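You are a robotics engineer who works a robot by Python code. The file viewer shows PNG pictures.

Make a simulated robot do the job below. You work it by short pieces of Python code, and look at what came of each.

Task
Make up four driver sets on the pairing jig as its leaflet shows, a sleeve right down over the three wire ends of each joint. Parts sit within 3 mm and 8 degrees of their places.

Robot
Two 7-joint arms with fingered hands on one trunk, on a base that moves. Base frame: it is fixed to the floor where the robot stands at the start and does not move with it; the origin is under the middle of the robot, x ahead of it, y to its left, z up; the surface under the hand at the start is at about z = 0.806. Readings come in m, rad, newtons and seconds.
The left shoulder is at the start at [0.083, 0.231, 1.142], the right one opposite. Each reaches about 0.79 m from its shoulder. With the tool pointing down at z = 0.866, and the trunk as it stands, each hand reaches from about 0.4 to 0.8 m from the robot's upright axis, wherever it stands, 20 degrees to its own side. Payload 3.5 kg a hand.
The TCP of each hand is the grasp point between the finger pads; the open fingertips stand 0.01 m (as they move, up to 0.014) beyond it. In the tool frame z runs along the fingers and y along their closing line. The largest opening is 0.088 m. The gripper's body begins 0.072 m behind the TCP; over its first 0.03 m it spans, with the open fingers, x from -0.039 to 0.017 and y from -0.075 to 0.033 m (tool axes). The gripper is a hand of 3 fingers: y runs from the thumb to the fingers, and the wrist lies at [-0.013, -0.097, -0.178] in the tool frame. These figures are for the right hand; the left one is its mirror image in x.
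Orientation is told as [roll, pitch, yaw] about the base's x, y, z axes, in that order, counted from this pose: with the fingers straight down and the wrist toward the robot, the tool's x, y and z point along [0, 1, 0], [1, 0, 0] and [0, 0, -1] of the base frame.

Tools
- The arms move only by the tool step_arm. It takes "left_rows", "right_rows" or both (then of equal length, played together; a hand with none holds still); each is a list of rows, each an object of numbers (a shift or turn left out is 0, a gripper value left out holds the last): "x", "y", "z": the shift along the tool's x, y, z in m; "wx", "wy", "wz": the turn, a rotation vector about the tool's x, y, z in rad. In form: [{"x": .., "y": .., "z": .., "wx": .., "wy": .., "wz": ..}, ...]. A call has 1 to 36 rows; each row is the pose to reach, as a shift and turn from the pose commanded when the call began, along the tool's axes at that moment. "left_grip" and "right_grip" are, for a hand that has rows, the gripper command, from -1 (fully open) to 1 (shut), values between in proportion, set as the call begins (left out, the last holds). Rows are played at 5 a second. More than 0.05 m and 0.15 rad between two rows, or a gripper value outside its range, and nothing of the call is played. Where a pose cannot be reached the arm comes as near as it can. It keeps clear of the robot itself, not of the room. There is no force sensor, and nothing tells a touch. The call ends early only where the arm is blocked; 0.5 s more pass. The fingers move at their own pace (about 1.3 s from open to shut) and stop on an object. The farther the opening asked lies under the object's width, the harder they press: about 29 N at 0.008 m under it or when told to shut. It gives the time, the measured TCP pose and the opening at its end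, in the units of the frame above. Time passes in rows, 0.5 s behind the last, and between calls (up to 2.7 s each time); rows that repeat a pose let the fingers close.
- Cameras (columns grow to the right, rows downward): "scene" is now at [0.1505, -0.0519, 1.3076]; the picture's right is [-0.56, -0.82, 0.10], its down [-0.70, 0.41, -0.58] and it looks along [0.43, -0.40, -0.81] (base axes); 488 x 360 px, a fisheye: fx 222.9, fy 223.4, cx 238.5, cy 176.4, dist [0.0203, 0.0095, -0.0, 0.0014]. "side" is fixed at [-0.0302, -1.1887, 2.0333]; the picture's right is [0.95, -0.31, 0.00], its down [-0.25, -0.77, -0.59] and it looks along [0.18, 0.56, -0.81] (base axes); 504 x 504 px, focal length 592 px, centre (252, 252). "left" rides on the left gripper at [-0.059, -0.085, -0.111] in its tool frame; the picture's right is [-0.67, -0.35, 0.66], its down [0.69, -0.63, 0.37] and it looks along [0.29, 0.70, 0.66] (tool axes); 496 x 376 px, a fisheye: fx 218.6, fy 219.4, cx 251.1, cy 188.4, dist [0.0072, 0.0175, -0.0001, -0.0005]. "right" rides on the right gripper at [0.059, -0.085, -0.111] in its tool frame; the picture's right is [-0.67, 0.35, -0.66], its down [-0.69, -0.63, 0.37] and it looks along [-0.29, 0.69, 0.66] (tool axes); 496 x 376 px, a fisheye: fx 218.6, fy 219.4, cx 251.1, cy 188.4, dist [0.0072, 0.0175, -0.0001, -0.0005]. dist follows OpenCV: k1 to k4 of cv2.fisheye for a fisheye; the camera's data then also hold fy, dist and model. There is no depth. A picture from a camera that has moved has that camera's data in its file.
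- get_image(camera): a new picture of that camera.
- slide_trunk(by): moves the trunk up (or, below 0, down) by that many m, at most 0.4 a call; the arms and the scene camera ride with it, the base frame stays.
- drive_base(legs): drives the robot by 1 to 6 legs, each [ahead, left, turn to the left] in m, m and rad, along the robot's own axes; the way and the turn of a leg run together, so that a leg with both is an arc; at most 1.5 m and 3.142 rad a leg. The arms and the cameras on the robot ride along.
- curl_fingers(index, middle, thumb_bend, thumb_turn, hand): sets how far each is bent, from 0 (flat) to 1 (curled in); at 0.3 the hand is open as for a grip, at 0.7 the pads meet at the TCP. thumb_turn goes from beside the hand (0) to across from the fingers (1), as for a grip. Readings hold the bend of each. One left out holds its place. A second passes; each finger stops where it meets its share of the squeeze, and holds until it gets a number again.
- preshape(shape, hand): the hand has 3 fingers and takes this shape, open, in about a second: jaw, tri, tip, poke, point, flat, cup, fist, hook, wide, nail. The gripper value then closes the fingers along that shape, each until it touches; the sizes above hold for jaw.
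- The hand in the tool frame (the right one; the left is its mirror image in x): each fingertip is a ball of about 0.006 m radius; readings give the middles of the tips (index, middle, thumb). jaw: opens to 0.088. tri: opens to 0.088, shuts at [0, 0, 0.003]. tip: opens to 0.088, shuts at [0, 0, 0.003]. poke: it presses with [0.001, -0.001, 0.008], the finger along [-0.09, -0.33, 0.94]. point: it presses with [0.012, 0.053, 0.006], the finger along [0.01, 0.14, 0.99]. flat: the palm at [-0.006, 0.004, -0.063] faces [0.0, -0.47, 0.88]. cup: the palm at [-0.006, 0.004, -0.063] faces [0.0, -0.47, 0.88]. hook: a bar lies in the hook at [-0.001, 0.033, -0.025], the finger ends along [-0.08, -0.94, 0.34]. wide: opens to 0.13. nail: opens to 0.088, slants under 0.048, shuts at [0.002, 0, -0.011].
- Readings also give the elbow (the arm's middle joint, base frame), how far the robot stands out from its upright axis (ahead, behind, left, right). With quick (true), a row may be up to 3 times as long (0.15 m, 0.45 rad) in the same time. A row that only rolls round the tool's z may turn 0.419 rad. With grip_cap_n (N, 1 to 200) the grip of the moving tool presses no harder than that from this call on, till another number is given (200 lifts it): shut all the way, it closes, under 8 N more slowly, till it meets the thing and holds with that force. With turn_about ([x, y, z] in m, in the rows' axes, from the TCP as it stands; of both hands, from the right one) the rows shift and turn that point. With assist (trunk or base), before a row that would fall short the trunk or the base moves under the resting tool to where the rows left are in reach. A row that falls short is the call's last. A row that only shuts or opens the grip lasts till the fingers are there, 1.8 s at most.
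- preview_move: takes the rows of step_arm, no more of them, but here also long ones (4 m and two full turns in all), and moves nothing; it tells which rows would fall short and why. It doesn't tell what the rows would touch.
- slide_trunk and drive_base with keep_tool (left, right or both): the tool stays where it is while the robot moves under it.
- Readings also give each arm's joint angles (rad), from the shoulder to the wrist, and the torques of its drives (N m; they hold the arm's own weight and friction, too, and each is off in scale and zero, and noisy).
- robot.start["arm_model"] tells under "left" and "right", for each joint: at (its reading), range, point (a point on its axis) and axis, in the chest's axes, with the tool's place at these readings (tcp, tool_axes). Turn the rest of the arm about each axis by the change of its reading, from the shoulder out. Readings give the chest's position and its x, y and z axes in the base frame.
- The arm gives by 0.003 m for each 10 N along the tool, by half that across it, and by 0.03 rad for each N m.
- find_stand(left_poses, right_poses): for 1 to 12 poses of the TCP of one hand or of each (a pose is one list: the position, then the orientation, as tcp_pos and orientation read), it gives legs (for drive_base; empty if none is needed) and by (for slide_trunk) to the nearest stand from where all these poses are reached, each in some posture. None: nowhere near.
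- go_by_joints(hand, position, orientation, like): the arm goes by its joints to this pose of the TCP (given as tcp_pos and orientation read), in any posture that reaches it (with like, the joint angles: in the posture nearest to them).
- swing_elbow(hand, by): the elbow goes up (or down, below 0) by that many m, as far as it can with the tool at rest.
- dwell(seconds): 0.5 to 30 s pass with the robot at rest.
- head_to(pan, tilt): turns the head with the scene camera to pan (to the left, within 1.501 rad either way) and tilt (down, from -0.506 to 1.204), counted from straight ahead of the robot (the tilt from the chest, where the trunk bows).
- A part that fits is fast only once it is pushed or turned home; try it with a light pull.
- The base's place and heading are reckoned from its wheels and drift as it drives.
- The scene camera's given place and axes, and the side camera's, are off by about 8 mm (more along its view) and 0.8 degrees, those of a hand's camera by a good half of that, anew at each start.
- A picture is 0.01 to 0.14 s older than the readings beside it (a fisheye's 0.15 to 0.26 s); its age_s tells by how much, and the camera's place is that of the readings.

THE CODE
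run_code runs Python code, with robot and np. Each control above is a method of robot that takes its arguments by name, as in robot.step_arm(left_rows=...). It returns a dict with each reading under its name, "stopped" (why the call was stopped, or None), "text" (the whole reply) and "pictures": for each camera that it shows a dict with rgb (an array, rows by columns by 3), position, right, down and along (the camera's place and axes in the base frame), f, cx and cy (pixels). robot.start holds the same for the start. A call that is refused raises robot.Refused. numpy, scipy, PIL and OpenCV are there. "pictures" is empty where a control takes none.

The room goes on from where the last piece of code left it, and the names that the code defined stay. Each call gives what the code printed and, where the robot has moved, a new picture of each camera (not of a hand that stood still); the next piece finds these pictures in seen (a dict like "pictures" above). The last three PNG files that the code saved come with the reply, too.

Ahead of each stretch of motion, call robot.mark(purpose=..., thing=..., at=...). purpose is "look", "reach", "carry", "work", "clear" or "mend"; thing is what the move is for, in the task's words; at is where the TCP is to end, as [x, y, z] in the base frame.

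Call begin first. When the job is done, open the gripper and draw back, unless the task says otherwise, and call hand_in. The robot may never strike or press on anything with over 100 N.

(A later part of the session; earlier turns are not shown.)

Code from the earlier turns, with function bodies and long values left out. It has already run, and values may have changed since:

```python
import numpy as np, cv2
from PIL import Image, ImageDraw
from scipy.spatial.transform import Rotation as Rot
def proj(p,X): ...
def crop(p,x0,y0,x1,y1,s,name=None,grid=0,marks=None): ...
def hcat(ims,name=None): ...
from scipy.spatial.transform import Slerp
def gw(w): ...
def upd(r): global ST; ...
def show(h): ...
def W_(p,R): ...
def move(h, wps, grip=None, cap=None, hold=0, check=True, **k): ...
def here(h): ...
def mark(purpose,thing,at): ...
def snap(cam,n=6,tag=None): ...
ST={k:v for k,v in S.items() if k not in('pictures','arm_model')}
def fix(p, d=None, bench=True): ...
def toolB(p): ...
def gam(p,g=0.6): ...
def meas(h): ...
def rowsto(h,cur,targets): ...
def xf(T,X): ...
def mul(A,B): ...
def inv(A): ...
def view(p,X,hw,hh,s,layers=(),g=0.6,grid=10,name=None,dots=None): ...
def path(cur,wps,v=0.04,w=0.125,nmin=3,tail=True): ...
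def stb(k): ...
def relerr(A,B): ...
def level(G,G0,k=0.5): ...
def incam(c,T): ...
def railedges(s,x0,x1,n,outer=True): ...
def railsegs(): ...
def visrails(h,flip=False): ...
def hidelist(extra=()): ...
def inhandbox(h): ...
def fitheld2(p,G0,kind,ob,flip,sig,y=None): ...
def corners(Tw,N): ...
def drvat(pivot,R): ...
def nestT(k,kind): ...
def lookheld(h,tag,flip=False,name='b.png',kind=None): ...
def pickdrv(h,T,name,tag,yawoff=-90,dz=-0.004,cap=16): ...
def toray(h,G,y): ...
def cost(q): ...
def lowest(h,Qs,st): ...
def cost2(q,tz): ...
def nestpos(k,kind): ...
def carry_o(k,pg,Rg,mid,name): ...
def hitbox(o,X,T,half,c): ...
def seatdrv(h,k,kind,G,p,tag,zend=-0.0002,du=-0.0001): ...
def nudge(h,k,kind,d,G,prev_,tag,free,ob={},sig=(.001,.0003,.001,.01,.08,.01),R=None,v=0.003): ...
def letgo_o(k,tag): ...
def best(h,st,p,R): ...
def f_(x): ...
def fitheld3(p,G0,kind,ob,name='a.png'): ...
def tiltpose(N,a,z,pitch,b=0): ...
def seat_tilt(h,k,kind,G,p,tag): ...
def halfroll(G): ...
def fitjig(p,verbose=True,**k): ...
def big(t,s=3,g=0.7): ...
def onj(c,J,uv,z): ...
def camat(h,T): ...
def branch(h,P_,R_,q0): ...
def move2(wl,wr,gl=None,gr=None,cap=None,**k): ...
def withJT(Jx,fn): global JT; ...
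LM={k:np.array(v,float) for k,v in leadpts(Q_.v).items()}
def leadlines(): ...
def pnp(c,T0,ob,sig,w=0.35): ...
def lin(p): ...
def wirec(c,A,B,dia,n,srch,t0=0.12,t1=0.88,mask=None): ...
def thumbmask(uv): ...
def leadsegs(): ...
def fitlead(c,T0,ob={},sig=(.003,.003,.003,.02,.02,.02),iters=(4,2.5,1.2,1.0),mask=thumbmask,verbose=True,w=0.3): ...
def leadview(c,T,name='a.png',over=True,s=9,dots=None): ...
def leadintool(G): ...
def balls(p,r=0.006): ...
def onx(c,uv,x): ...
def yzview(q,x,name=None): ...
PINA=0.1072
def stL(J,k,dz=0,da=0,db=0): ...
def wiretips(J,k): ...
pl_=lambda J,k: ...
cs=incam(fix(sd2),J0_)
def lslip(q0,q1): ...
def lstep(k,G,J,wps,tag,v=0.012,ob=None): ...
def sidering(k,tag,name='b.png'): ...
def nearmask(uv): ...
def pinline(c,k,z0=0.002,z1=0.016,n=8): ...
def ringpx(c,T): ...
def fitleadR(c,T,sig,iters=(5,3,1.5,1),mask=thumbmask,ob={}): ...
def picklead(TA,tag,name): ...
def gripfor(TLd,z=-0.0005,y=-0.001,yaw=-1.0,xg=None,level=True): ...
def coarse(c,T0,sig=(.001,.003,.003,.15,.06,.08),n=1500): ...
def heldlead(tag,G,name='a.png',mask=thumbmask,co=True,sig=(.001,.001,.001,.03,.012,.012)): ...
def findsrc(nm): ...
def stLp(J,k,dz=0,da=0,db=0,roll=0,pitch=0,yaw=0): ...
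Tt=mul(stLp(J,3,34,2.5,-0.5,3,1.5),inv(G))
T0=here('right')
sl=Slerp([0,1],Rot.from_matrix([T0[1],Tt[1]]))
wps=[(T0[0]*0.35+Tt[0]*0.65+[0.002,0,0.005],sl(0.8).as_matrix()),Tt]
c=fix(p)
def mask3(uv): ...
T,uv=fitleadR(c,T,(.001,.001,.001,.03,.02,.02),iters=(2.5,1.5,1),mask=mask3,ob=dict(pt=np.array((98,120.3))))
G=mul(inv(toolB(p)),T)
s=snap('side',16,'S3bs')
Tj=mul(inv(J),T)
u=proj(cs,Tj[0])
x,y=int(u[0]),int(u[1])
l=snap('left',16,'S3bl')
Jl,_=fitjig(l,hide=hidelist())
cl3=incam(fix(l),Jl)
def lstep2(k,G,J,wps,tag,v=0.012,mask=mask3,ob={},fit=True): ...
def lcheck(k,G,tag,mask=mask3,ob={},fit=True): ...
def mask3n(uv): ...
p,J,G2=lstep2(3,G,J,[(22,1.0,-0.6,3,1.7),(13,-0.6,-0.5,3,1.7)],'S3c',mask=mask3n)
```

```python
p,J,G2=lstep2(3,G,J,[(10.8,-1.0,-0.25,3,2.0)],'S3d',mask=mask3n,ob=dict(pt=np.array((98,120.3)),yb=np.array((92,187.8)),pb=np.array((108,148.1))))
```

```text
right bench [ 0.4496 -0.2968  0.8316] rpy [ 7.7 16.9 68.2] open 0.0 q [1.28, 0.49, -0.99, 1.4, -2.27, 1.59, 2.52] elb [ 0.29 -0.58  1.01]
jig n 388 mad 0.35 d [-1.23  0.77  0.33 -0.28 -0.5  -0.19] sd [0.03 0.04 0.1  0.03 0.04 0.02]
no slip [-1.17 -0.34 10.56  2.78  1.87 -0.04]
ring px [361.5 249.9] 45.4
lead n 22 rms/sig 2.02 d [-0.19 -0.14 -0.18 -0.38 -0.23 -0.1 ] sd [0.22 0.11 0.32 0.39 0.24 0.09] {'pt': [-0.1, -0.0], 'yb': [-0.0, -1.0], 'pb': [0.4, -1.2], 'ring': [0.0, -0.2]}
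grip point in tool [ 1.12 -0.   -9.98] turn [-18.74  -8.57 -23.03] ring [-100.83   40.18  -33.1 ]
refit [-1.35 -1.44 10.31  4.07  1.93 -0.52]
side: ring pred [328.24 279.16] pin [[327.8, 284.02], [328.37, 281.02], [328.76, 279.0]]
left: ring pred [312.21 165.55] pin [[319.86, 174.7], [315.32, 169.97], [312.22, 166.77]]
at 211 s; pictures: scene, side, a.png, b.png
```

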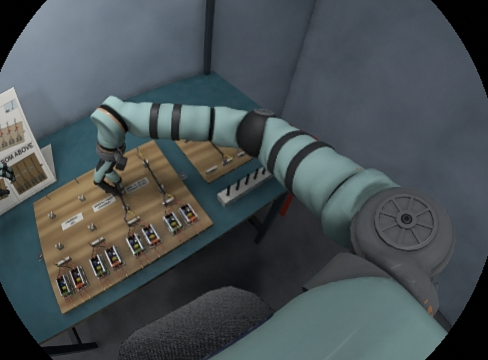

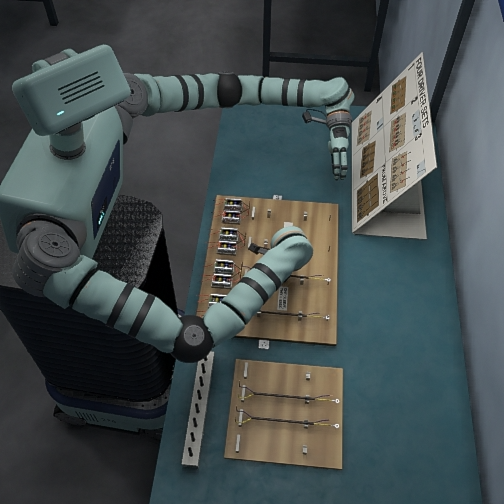

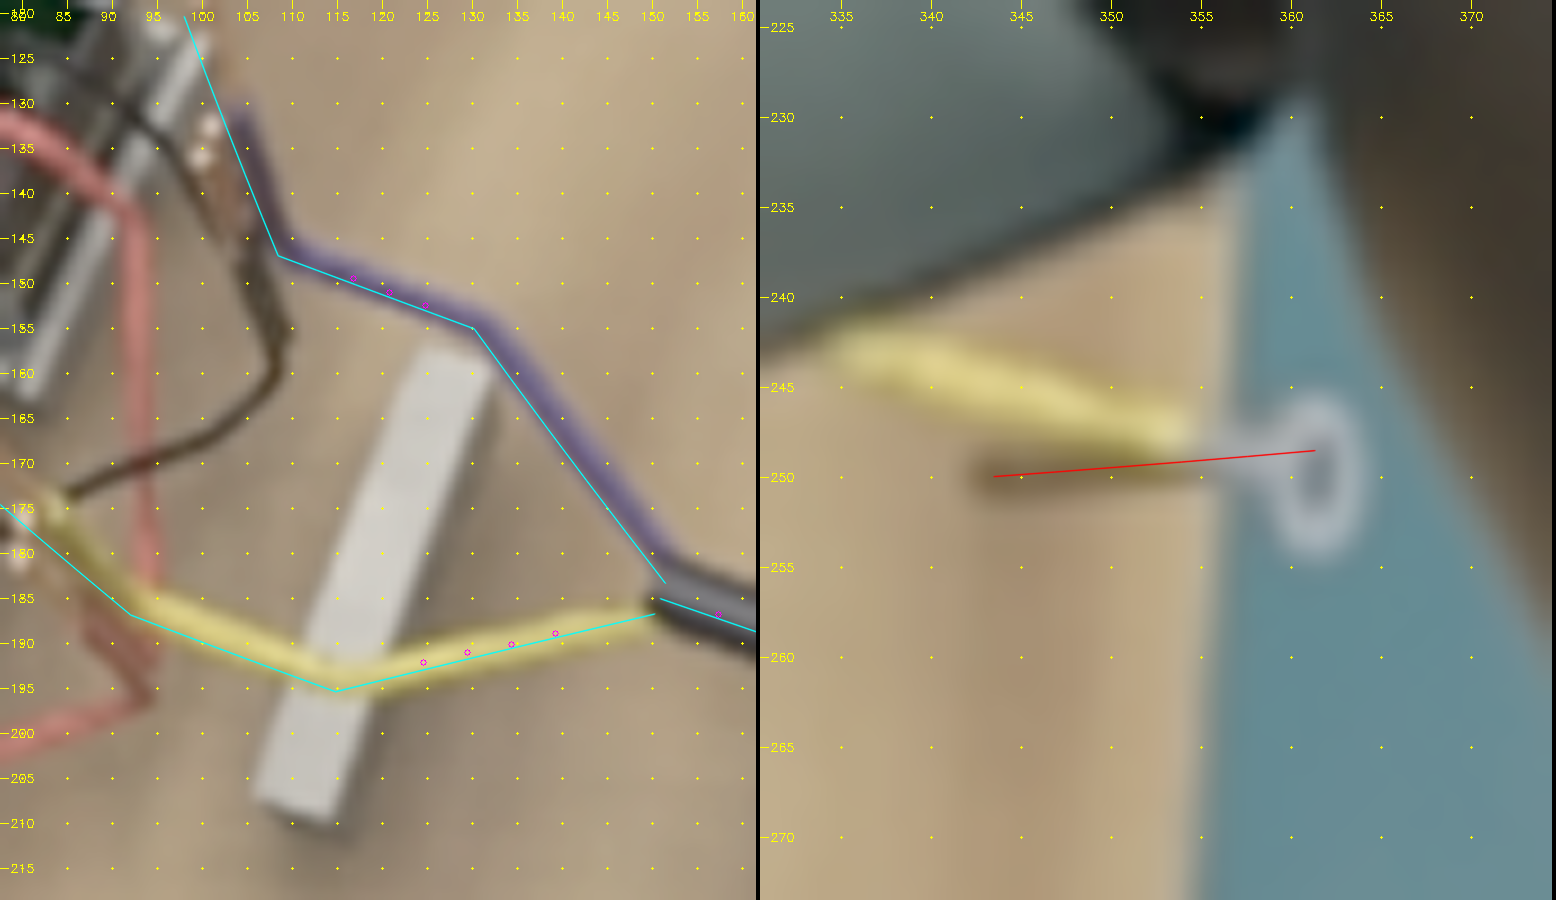

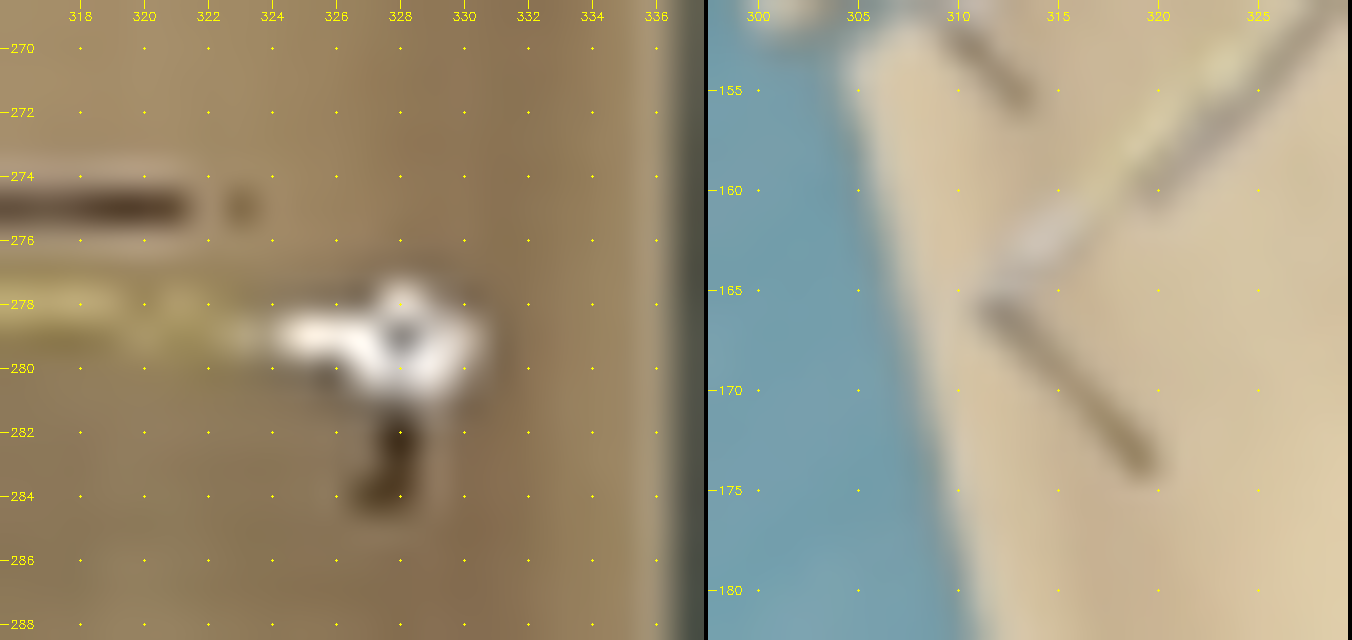

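```python
c=fix(p); T=mul(toolB(p),G2)
T,uv=fitleadR(c,T,(.001,.001,.001,.03,.012,.012),iters=(2,1.5,1),mask=mask3n,ob=dict(pb=np.array((109.3,145.6)),yb=np.array((93.2,185.6))))
G2=mul(inv(toolB(p)),T); leadintool(G2); print(relerr(T,stL(J,3)))
q=snap('right',32,'S3d2')
Image.fromarray(hcat([crop(gam(q,0.8),70,108,125,200,9,grid=5),crop(gam(q,1.0),348,238,372,260,36,grid=2)])).save('a.png')
print({k:(xf(inv(J),xf(T,v))*1e3).round(1).tolist() for k,v in LM.items()})
```

```text
ring px [361.5 250. ] 45.4
lead n 23 rms/sig 1.08 d [-0.06  0.62  0.18  0.79 -0.19  0.41] sd [0.19 0.12 0.3  1.23 0.22 0.1 ] {'pb': [0.1, 0.6], 'yb': [-0.2, 0.3], 'ring': [-0.1, 0.2]}
grip point in tool [ 0.97  0.42 -9.69] turn [-19.43  -8.5  -22.78] ring [-101.19   40.04  -32.87]
[-1.14 -1.77 10.08  4.72  1.83 -0.81]
{'ring': [106.1, -51.8, 23.6], 'sh1': [58.3, -51.2, 25.1], 'sh0': [-72.4, -49.3, 29.3], 'pe': [-89.3, -37.2, 30.8], 'pb': [-103.3, -37.0, 31.3], 'pt': [-102.3, -39.7, 63.1], 'ye': [-89.7, -60.9, 28.9], 'yb': [-103.7, -60.7, 29.3], 'yt': [-102.7, -63.4, 61.1], 'tail': [95.5, -40.1, 24.7]}
at 211 s; pictures: a.png
```

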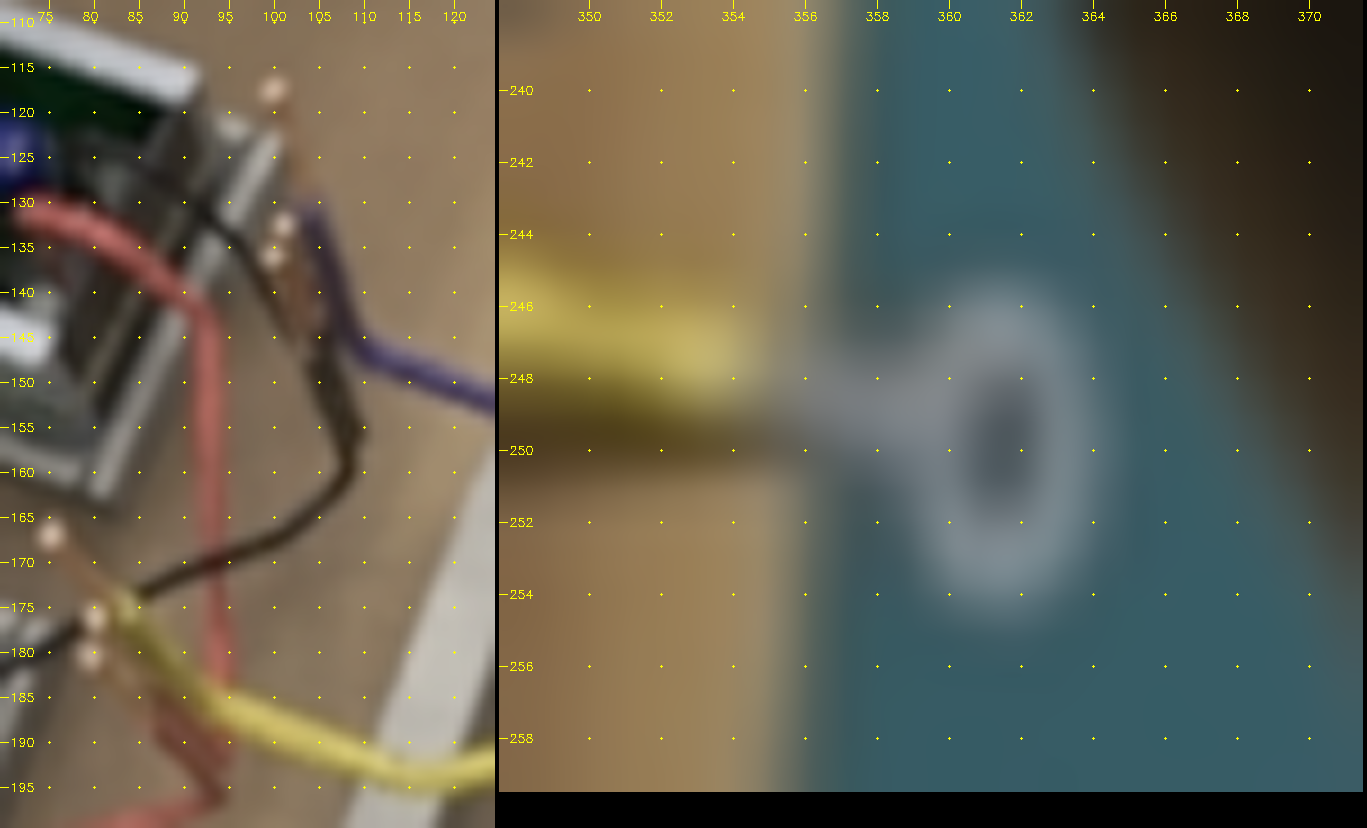

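```python
T,uv=fitleadR(c,T,(.001,.001,.001,.03,.012,.012),iters=(1.5,1),mask=mask3n,ob=dict(pb=np.array((109.5,146.2)),yb=np.array((93.2,185.8)),pt=np.array((100,117.6)),yt=np.array((75.2,167.1))))
G=mul(inv(toolB(p)),T); e=relerr(T,stL(J,3)); print(e)
p,J,G2=lstep2(3,G,J,[(e[2],-0.7,-0.4,e[3],e[4])],'S3e',mask=mask3n)
```

```text
ring px [361.5 250. ] 45.5
lead n 26 rms/sig 1.22 d [-0.23  0.18 -0.91  0.02  0.59  0.11] sd [0.12 0.11 0.21 0.18 0.14 0.07] {'pb': [-0.3, 0.2], 'yb': [-0.8, -0.1], 'pt': [0.3, 0.0], 'yt': [0.3, 0.2], 'ring': [0.2, 0.2]}
[-1.17 -1.79 10.42  2.01  1.9  -0.76]
right bench [ 0.4496 -0.2962  0.8315] rpy [ 7.8 16.9 68.9] open 0.0 q [1.28, 0.49, -1.0, 1.4, -2.27, 1.59, 2.51] elb [ 0.29 -0.57  1.02]
jig n 386 mad 0.35 d [-1.94  1.74  0.9  -0.12 -0.29 -0.14] sd [0.03 0.04 0.1  0.03 0.04 0.02]
no slip [-0.55 -1.28 10.44  1.94  1.85 -0.24]
ring px [361.8 249. ] 41.4
lead n 21 rms/sig 0.98 d [-0.01  0.57  0.31  0.49  0.44  0.73] sd [0.25 0.17 0.56 1.13 0.31 0.12] {'ring': [-0.0, 0.1]}
grip point in tool [  0.74   0.3  -10.05] turn [-16.55  -9.01 -23.1 ] ring [-101.01   40.95  -33.26]
refit [-0.28 -0.29 10.22  1.81  1.89  0.27]
side: ring pred [328.69 278.81] pin [[327.8, 284.02], [328.37, 281.02], [328.76, 279.0]]
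left: ring pred [311.84 166.2 ] pin [[319.82, 174.71], [315.28, 169.99], [312.18, 166.79]]
at 212 s; pictures: scene, side, a.png, b.png
```

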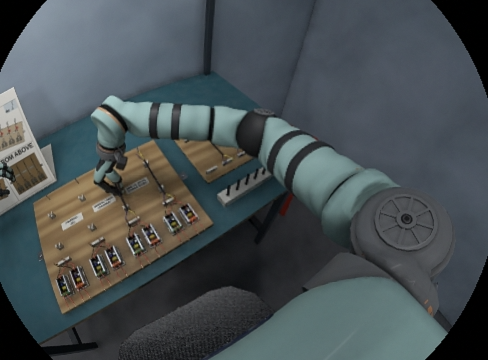

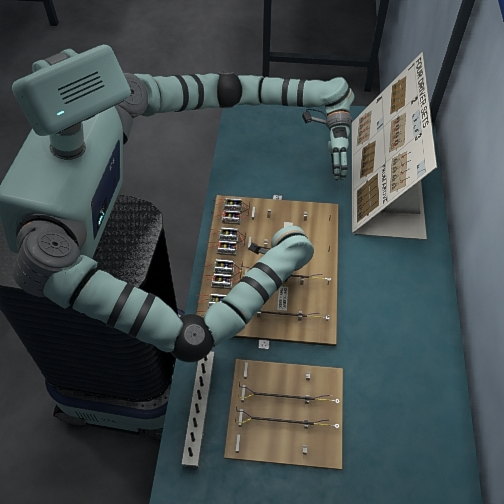

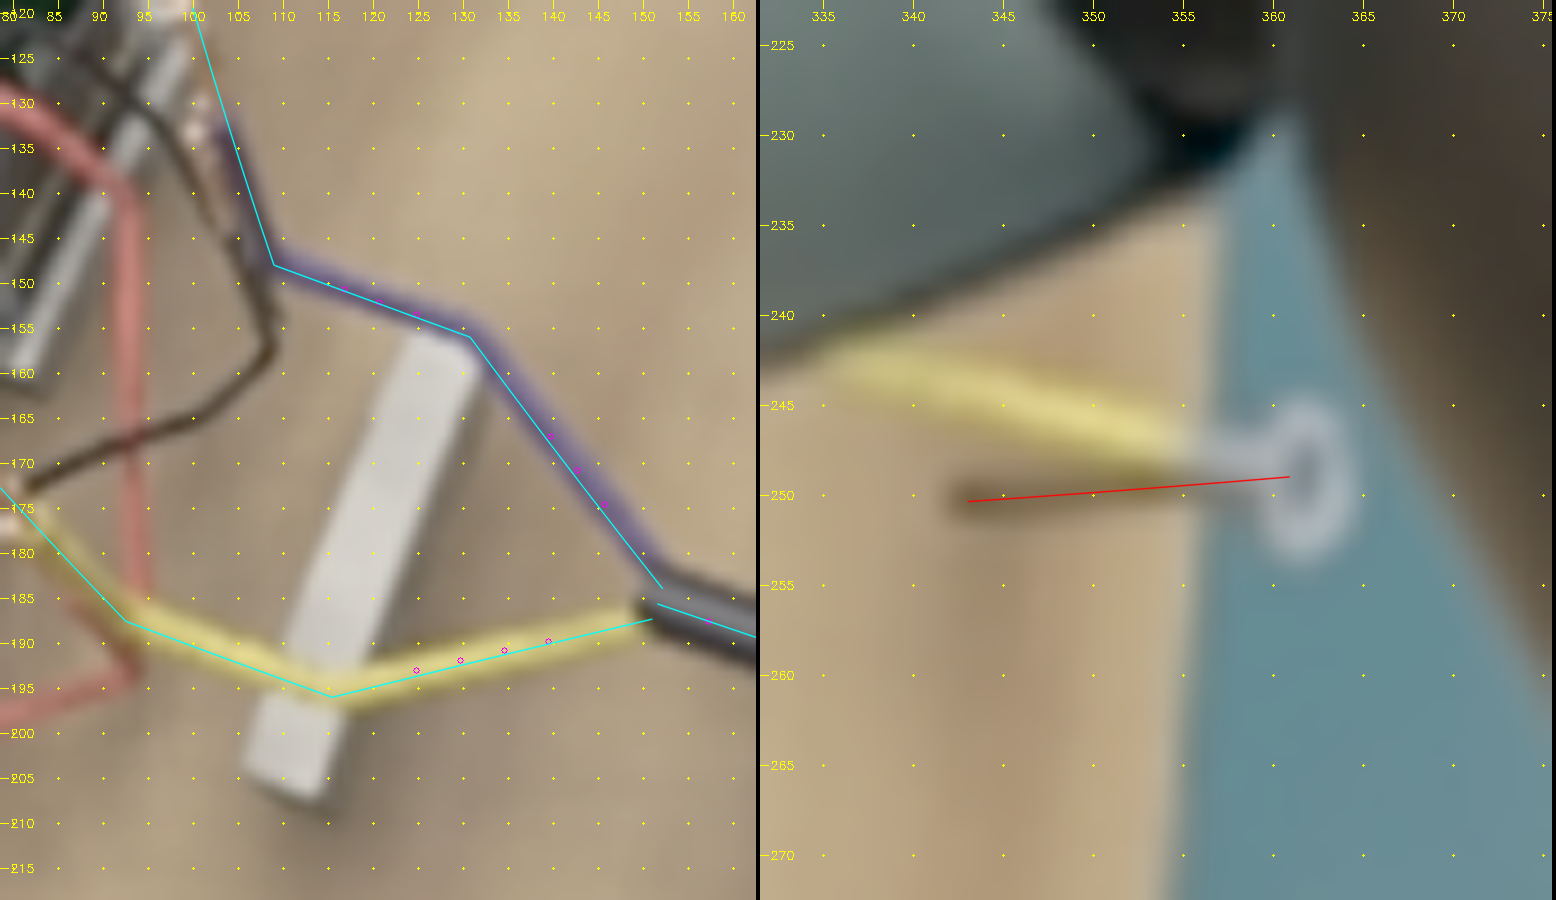

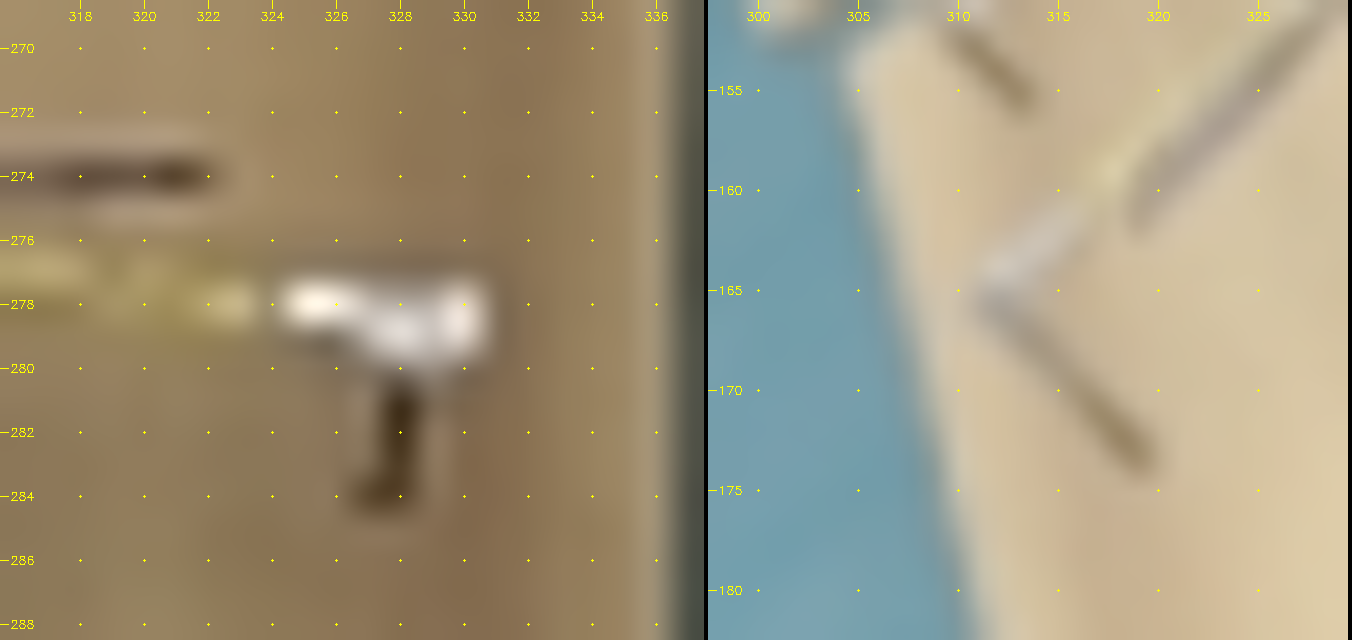

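```python
G=G2; T0=here('right'); tgt=(T0[0]+[-0.0003,0,-0.0065],T0[1])
mark('carry','lead',tgt[0]); move('right',[tgt],v=0.004)
p,J,G2=lcheck(3,G,'S3f',mask3n)
print([(xf(inv(J),xf(toolB(p),t))*1e3).round(1) for t in np.array(ST['right_fingertips'])])
```

```text
right bench [ 0.4495 -0.2941  0.8241] rpy [ 7.8 17.  68.8] open 0.0 q [1.27, 0.48, -1.0, 1.39, -2.27, 1.58, 2.5] elb [ 0.29 -0.57  1.01]
jig n 372 mad 0.36 d [-1.32  2.94 -1.29 -0.22 -0.49 -0.19] sd [0.03 0.04 0.1  0.03 0.04 0.02]
no slip [-0.97  0.7   4.2   1.84  2.03  0.24]
ring px [360.5 250.5] 28.5
lead n 19 rms/sig 0.97 d [-0.46  0.45  0.83  1.14  0.74  0.88] sd [0.25 0.2  0.66 1.37 0.36 0.15] {'ring': [-0.1, 0.2]}
grip point in tool [  1.15  -0.29 -10.41] turn [-17.21  -8.   -22.64] ring [-101.24   39.73  -31.87]
refit [-1.52 -0.77  3.2   2.6   2.83 -0.38]
side: ring pred [327.87 280.53] pin [[327.8, 284.02], [328.37, 281.02], [328.76, 279.0]]
left: ring pred [314.74 168.18] pin [[319.83, 174.71], [315.28, 169.99], [312.18, 166.79]]
[array([-11.4, -48.5,   9. ]), array([  1.6, -54.6,   7.1]), array([ -9.7, -56.6,  10.6])]
at 213 s; pictures: scene, right, side, a.png, b.png
```

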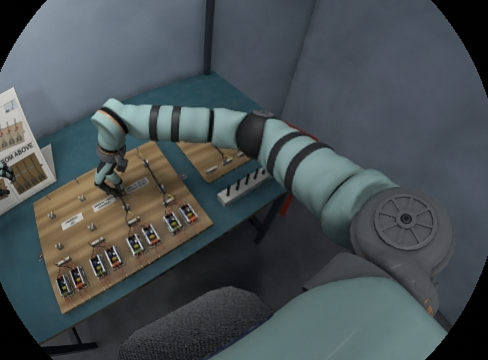

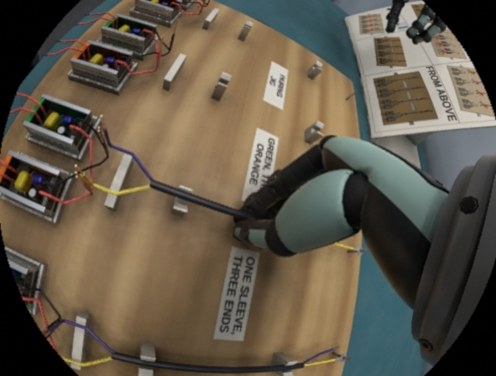

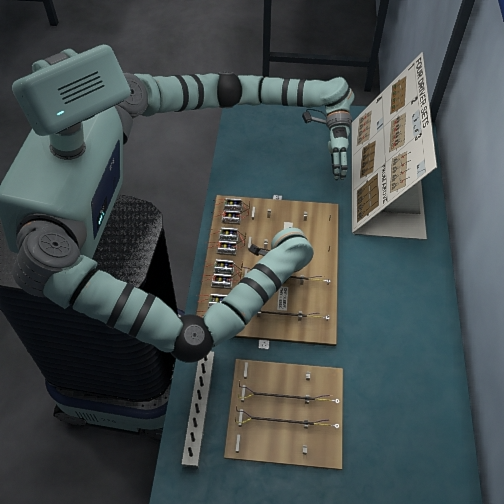

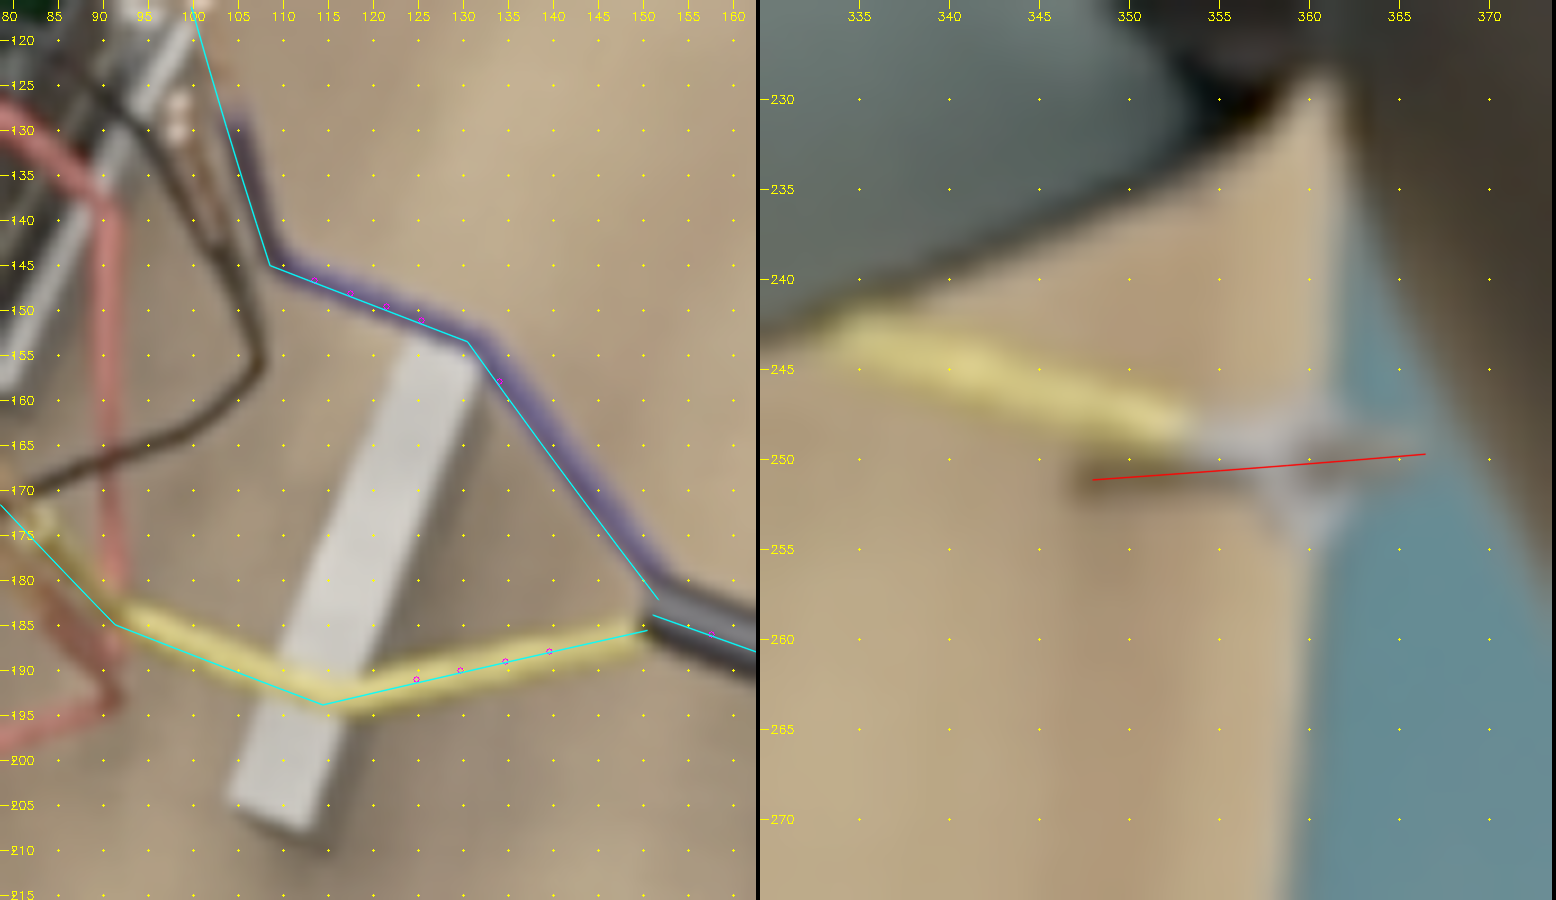

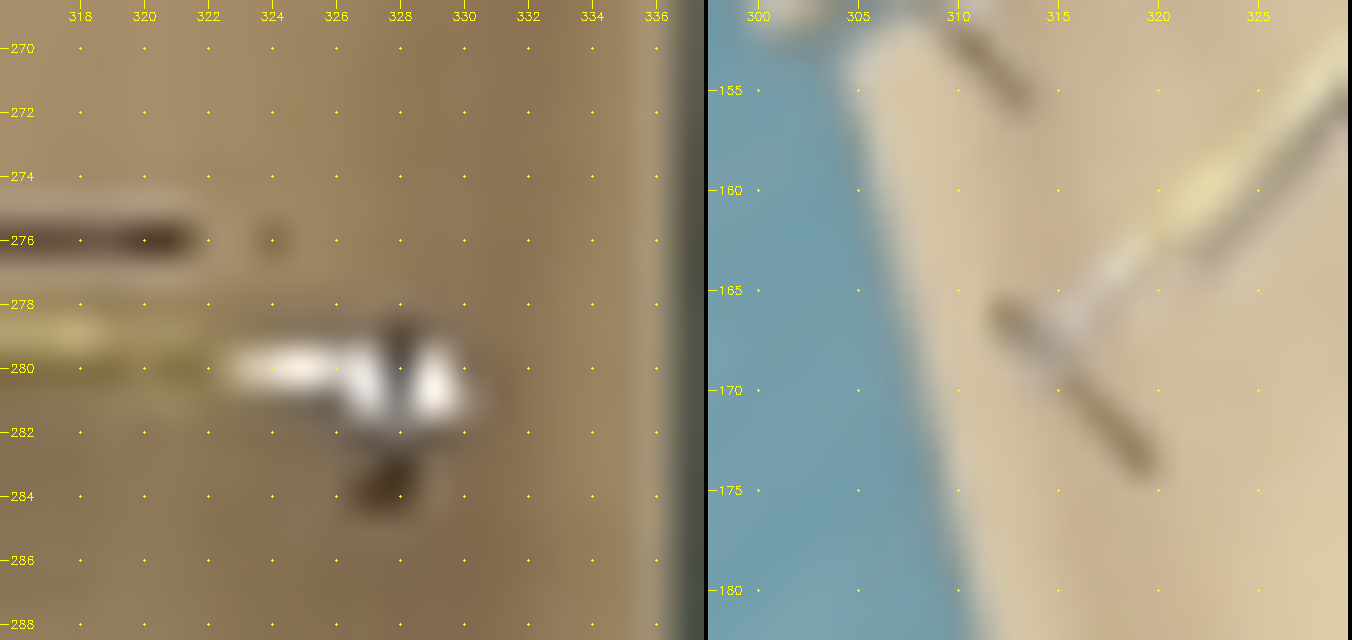

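```python
T0=here('right'); tgt=(T0[0]+[0,0.005,0.0035],T0[1])
mark('clear','lead',tgt[0])
pts=[(T0[0]+[0,0.001,0.002],T0[1]),(T0[0]+[0,0.0035,0.003],T0[1]),tgt,tgt]
r=upd(robot.step_arm(right_rows=rowsto('right',meas('right'),[W_(*x) for x in pts]),right_grip=gw(0.015))); show('right')
p=snap('right',16,'S3g'); c=fix(p); J,_=fitjig(p,hide=hidelist())
T,uv=fitlead(c,stLp(J,3,1.2,-1.1,-0.4),sig=(.0005,.001,.002,.03,.012,.012),iters=(3,2,1),mask=mask3n); print(relerr(T,stL(J,3))); leadview(c,T,dots=uv)
print([(xf(inv(J),xf(toolB(p),t))*1e3).round(1) for t in np.array(ST['right_fingertips'])])
Image.fromarray(crop(gam(p,0.7),60,100,380,290,5)).save('b.png')
```

```text
right bench [ 0.4489 -0.2912  0.8289] rpy [ 7.8 17.  68.8] open 0.0149 q [1.28, 0.48, -1.0, 1.39, -2.27, 1.58, 2.52] elb [ 0.29 -0.57  1.01]
jig n 375 mad 0.38 d [-1.43  1.89  0.21 -0.22 -0.49 -0.13] sd [0.03 0.04 0.1  0.03 0.04 0.02]
lead n 17 rms/sig 0.74 d [ 0.77 -1.02 -1.16  0.12 -0.01 -0.67] sd [0.24 0.36 1.74 1.58 0.64 0.26] {}
[-0.36 -2.73  0.04  0.11 -0.01 -0.67]
[array([ -8.1, -36. ,   8.8]), array([  4.2, -41.3,   7.9]), array([-13.3, -61.4,  18. ])]
at 214 s; pictures: scene, right, side, a.png, b.png
```

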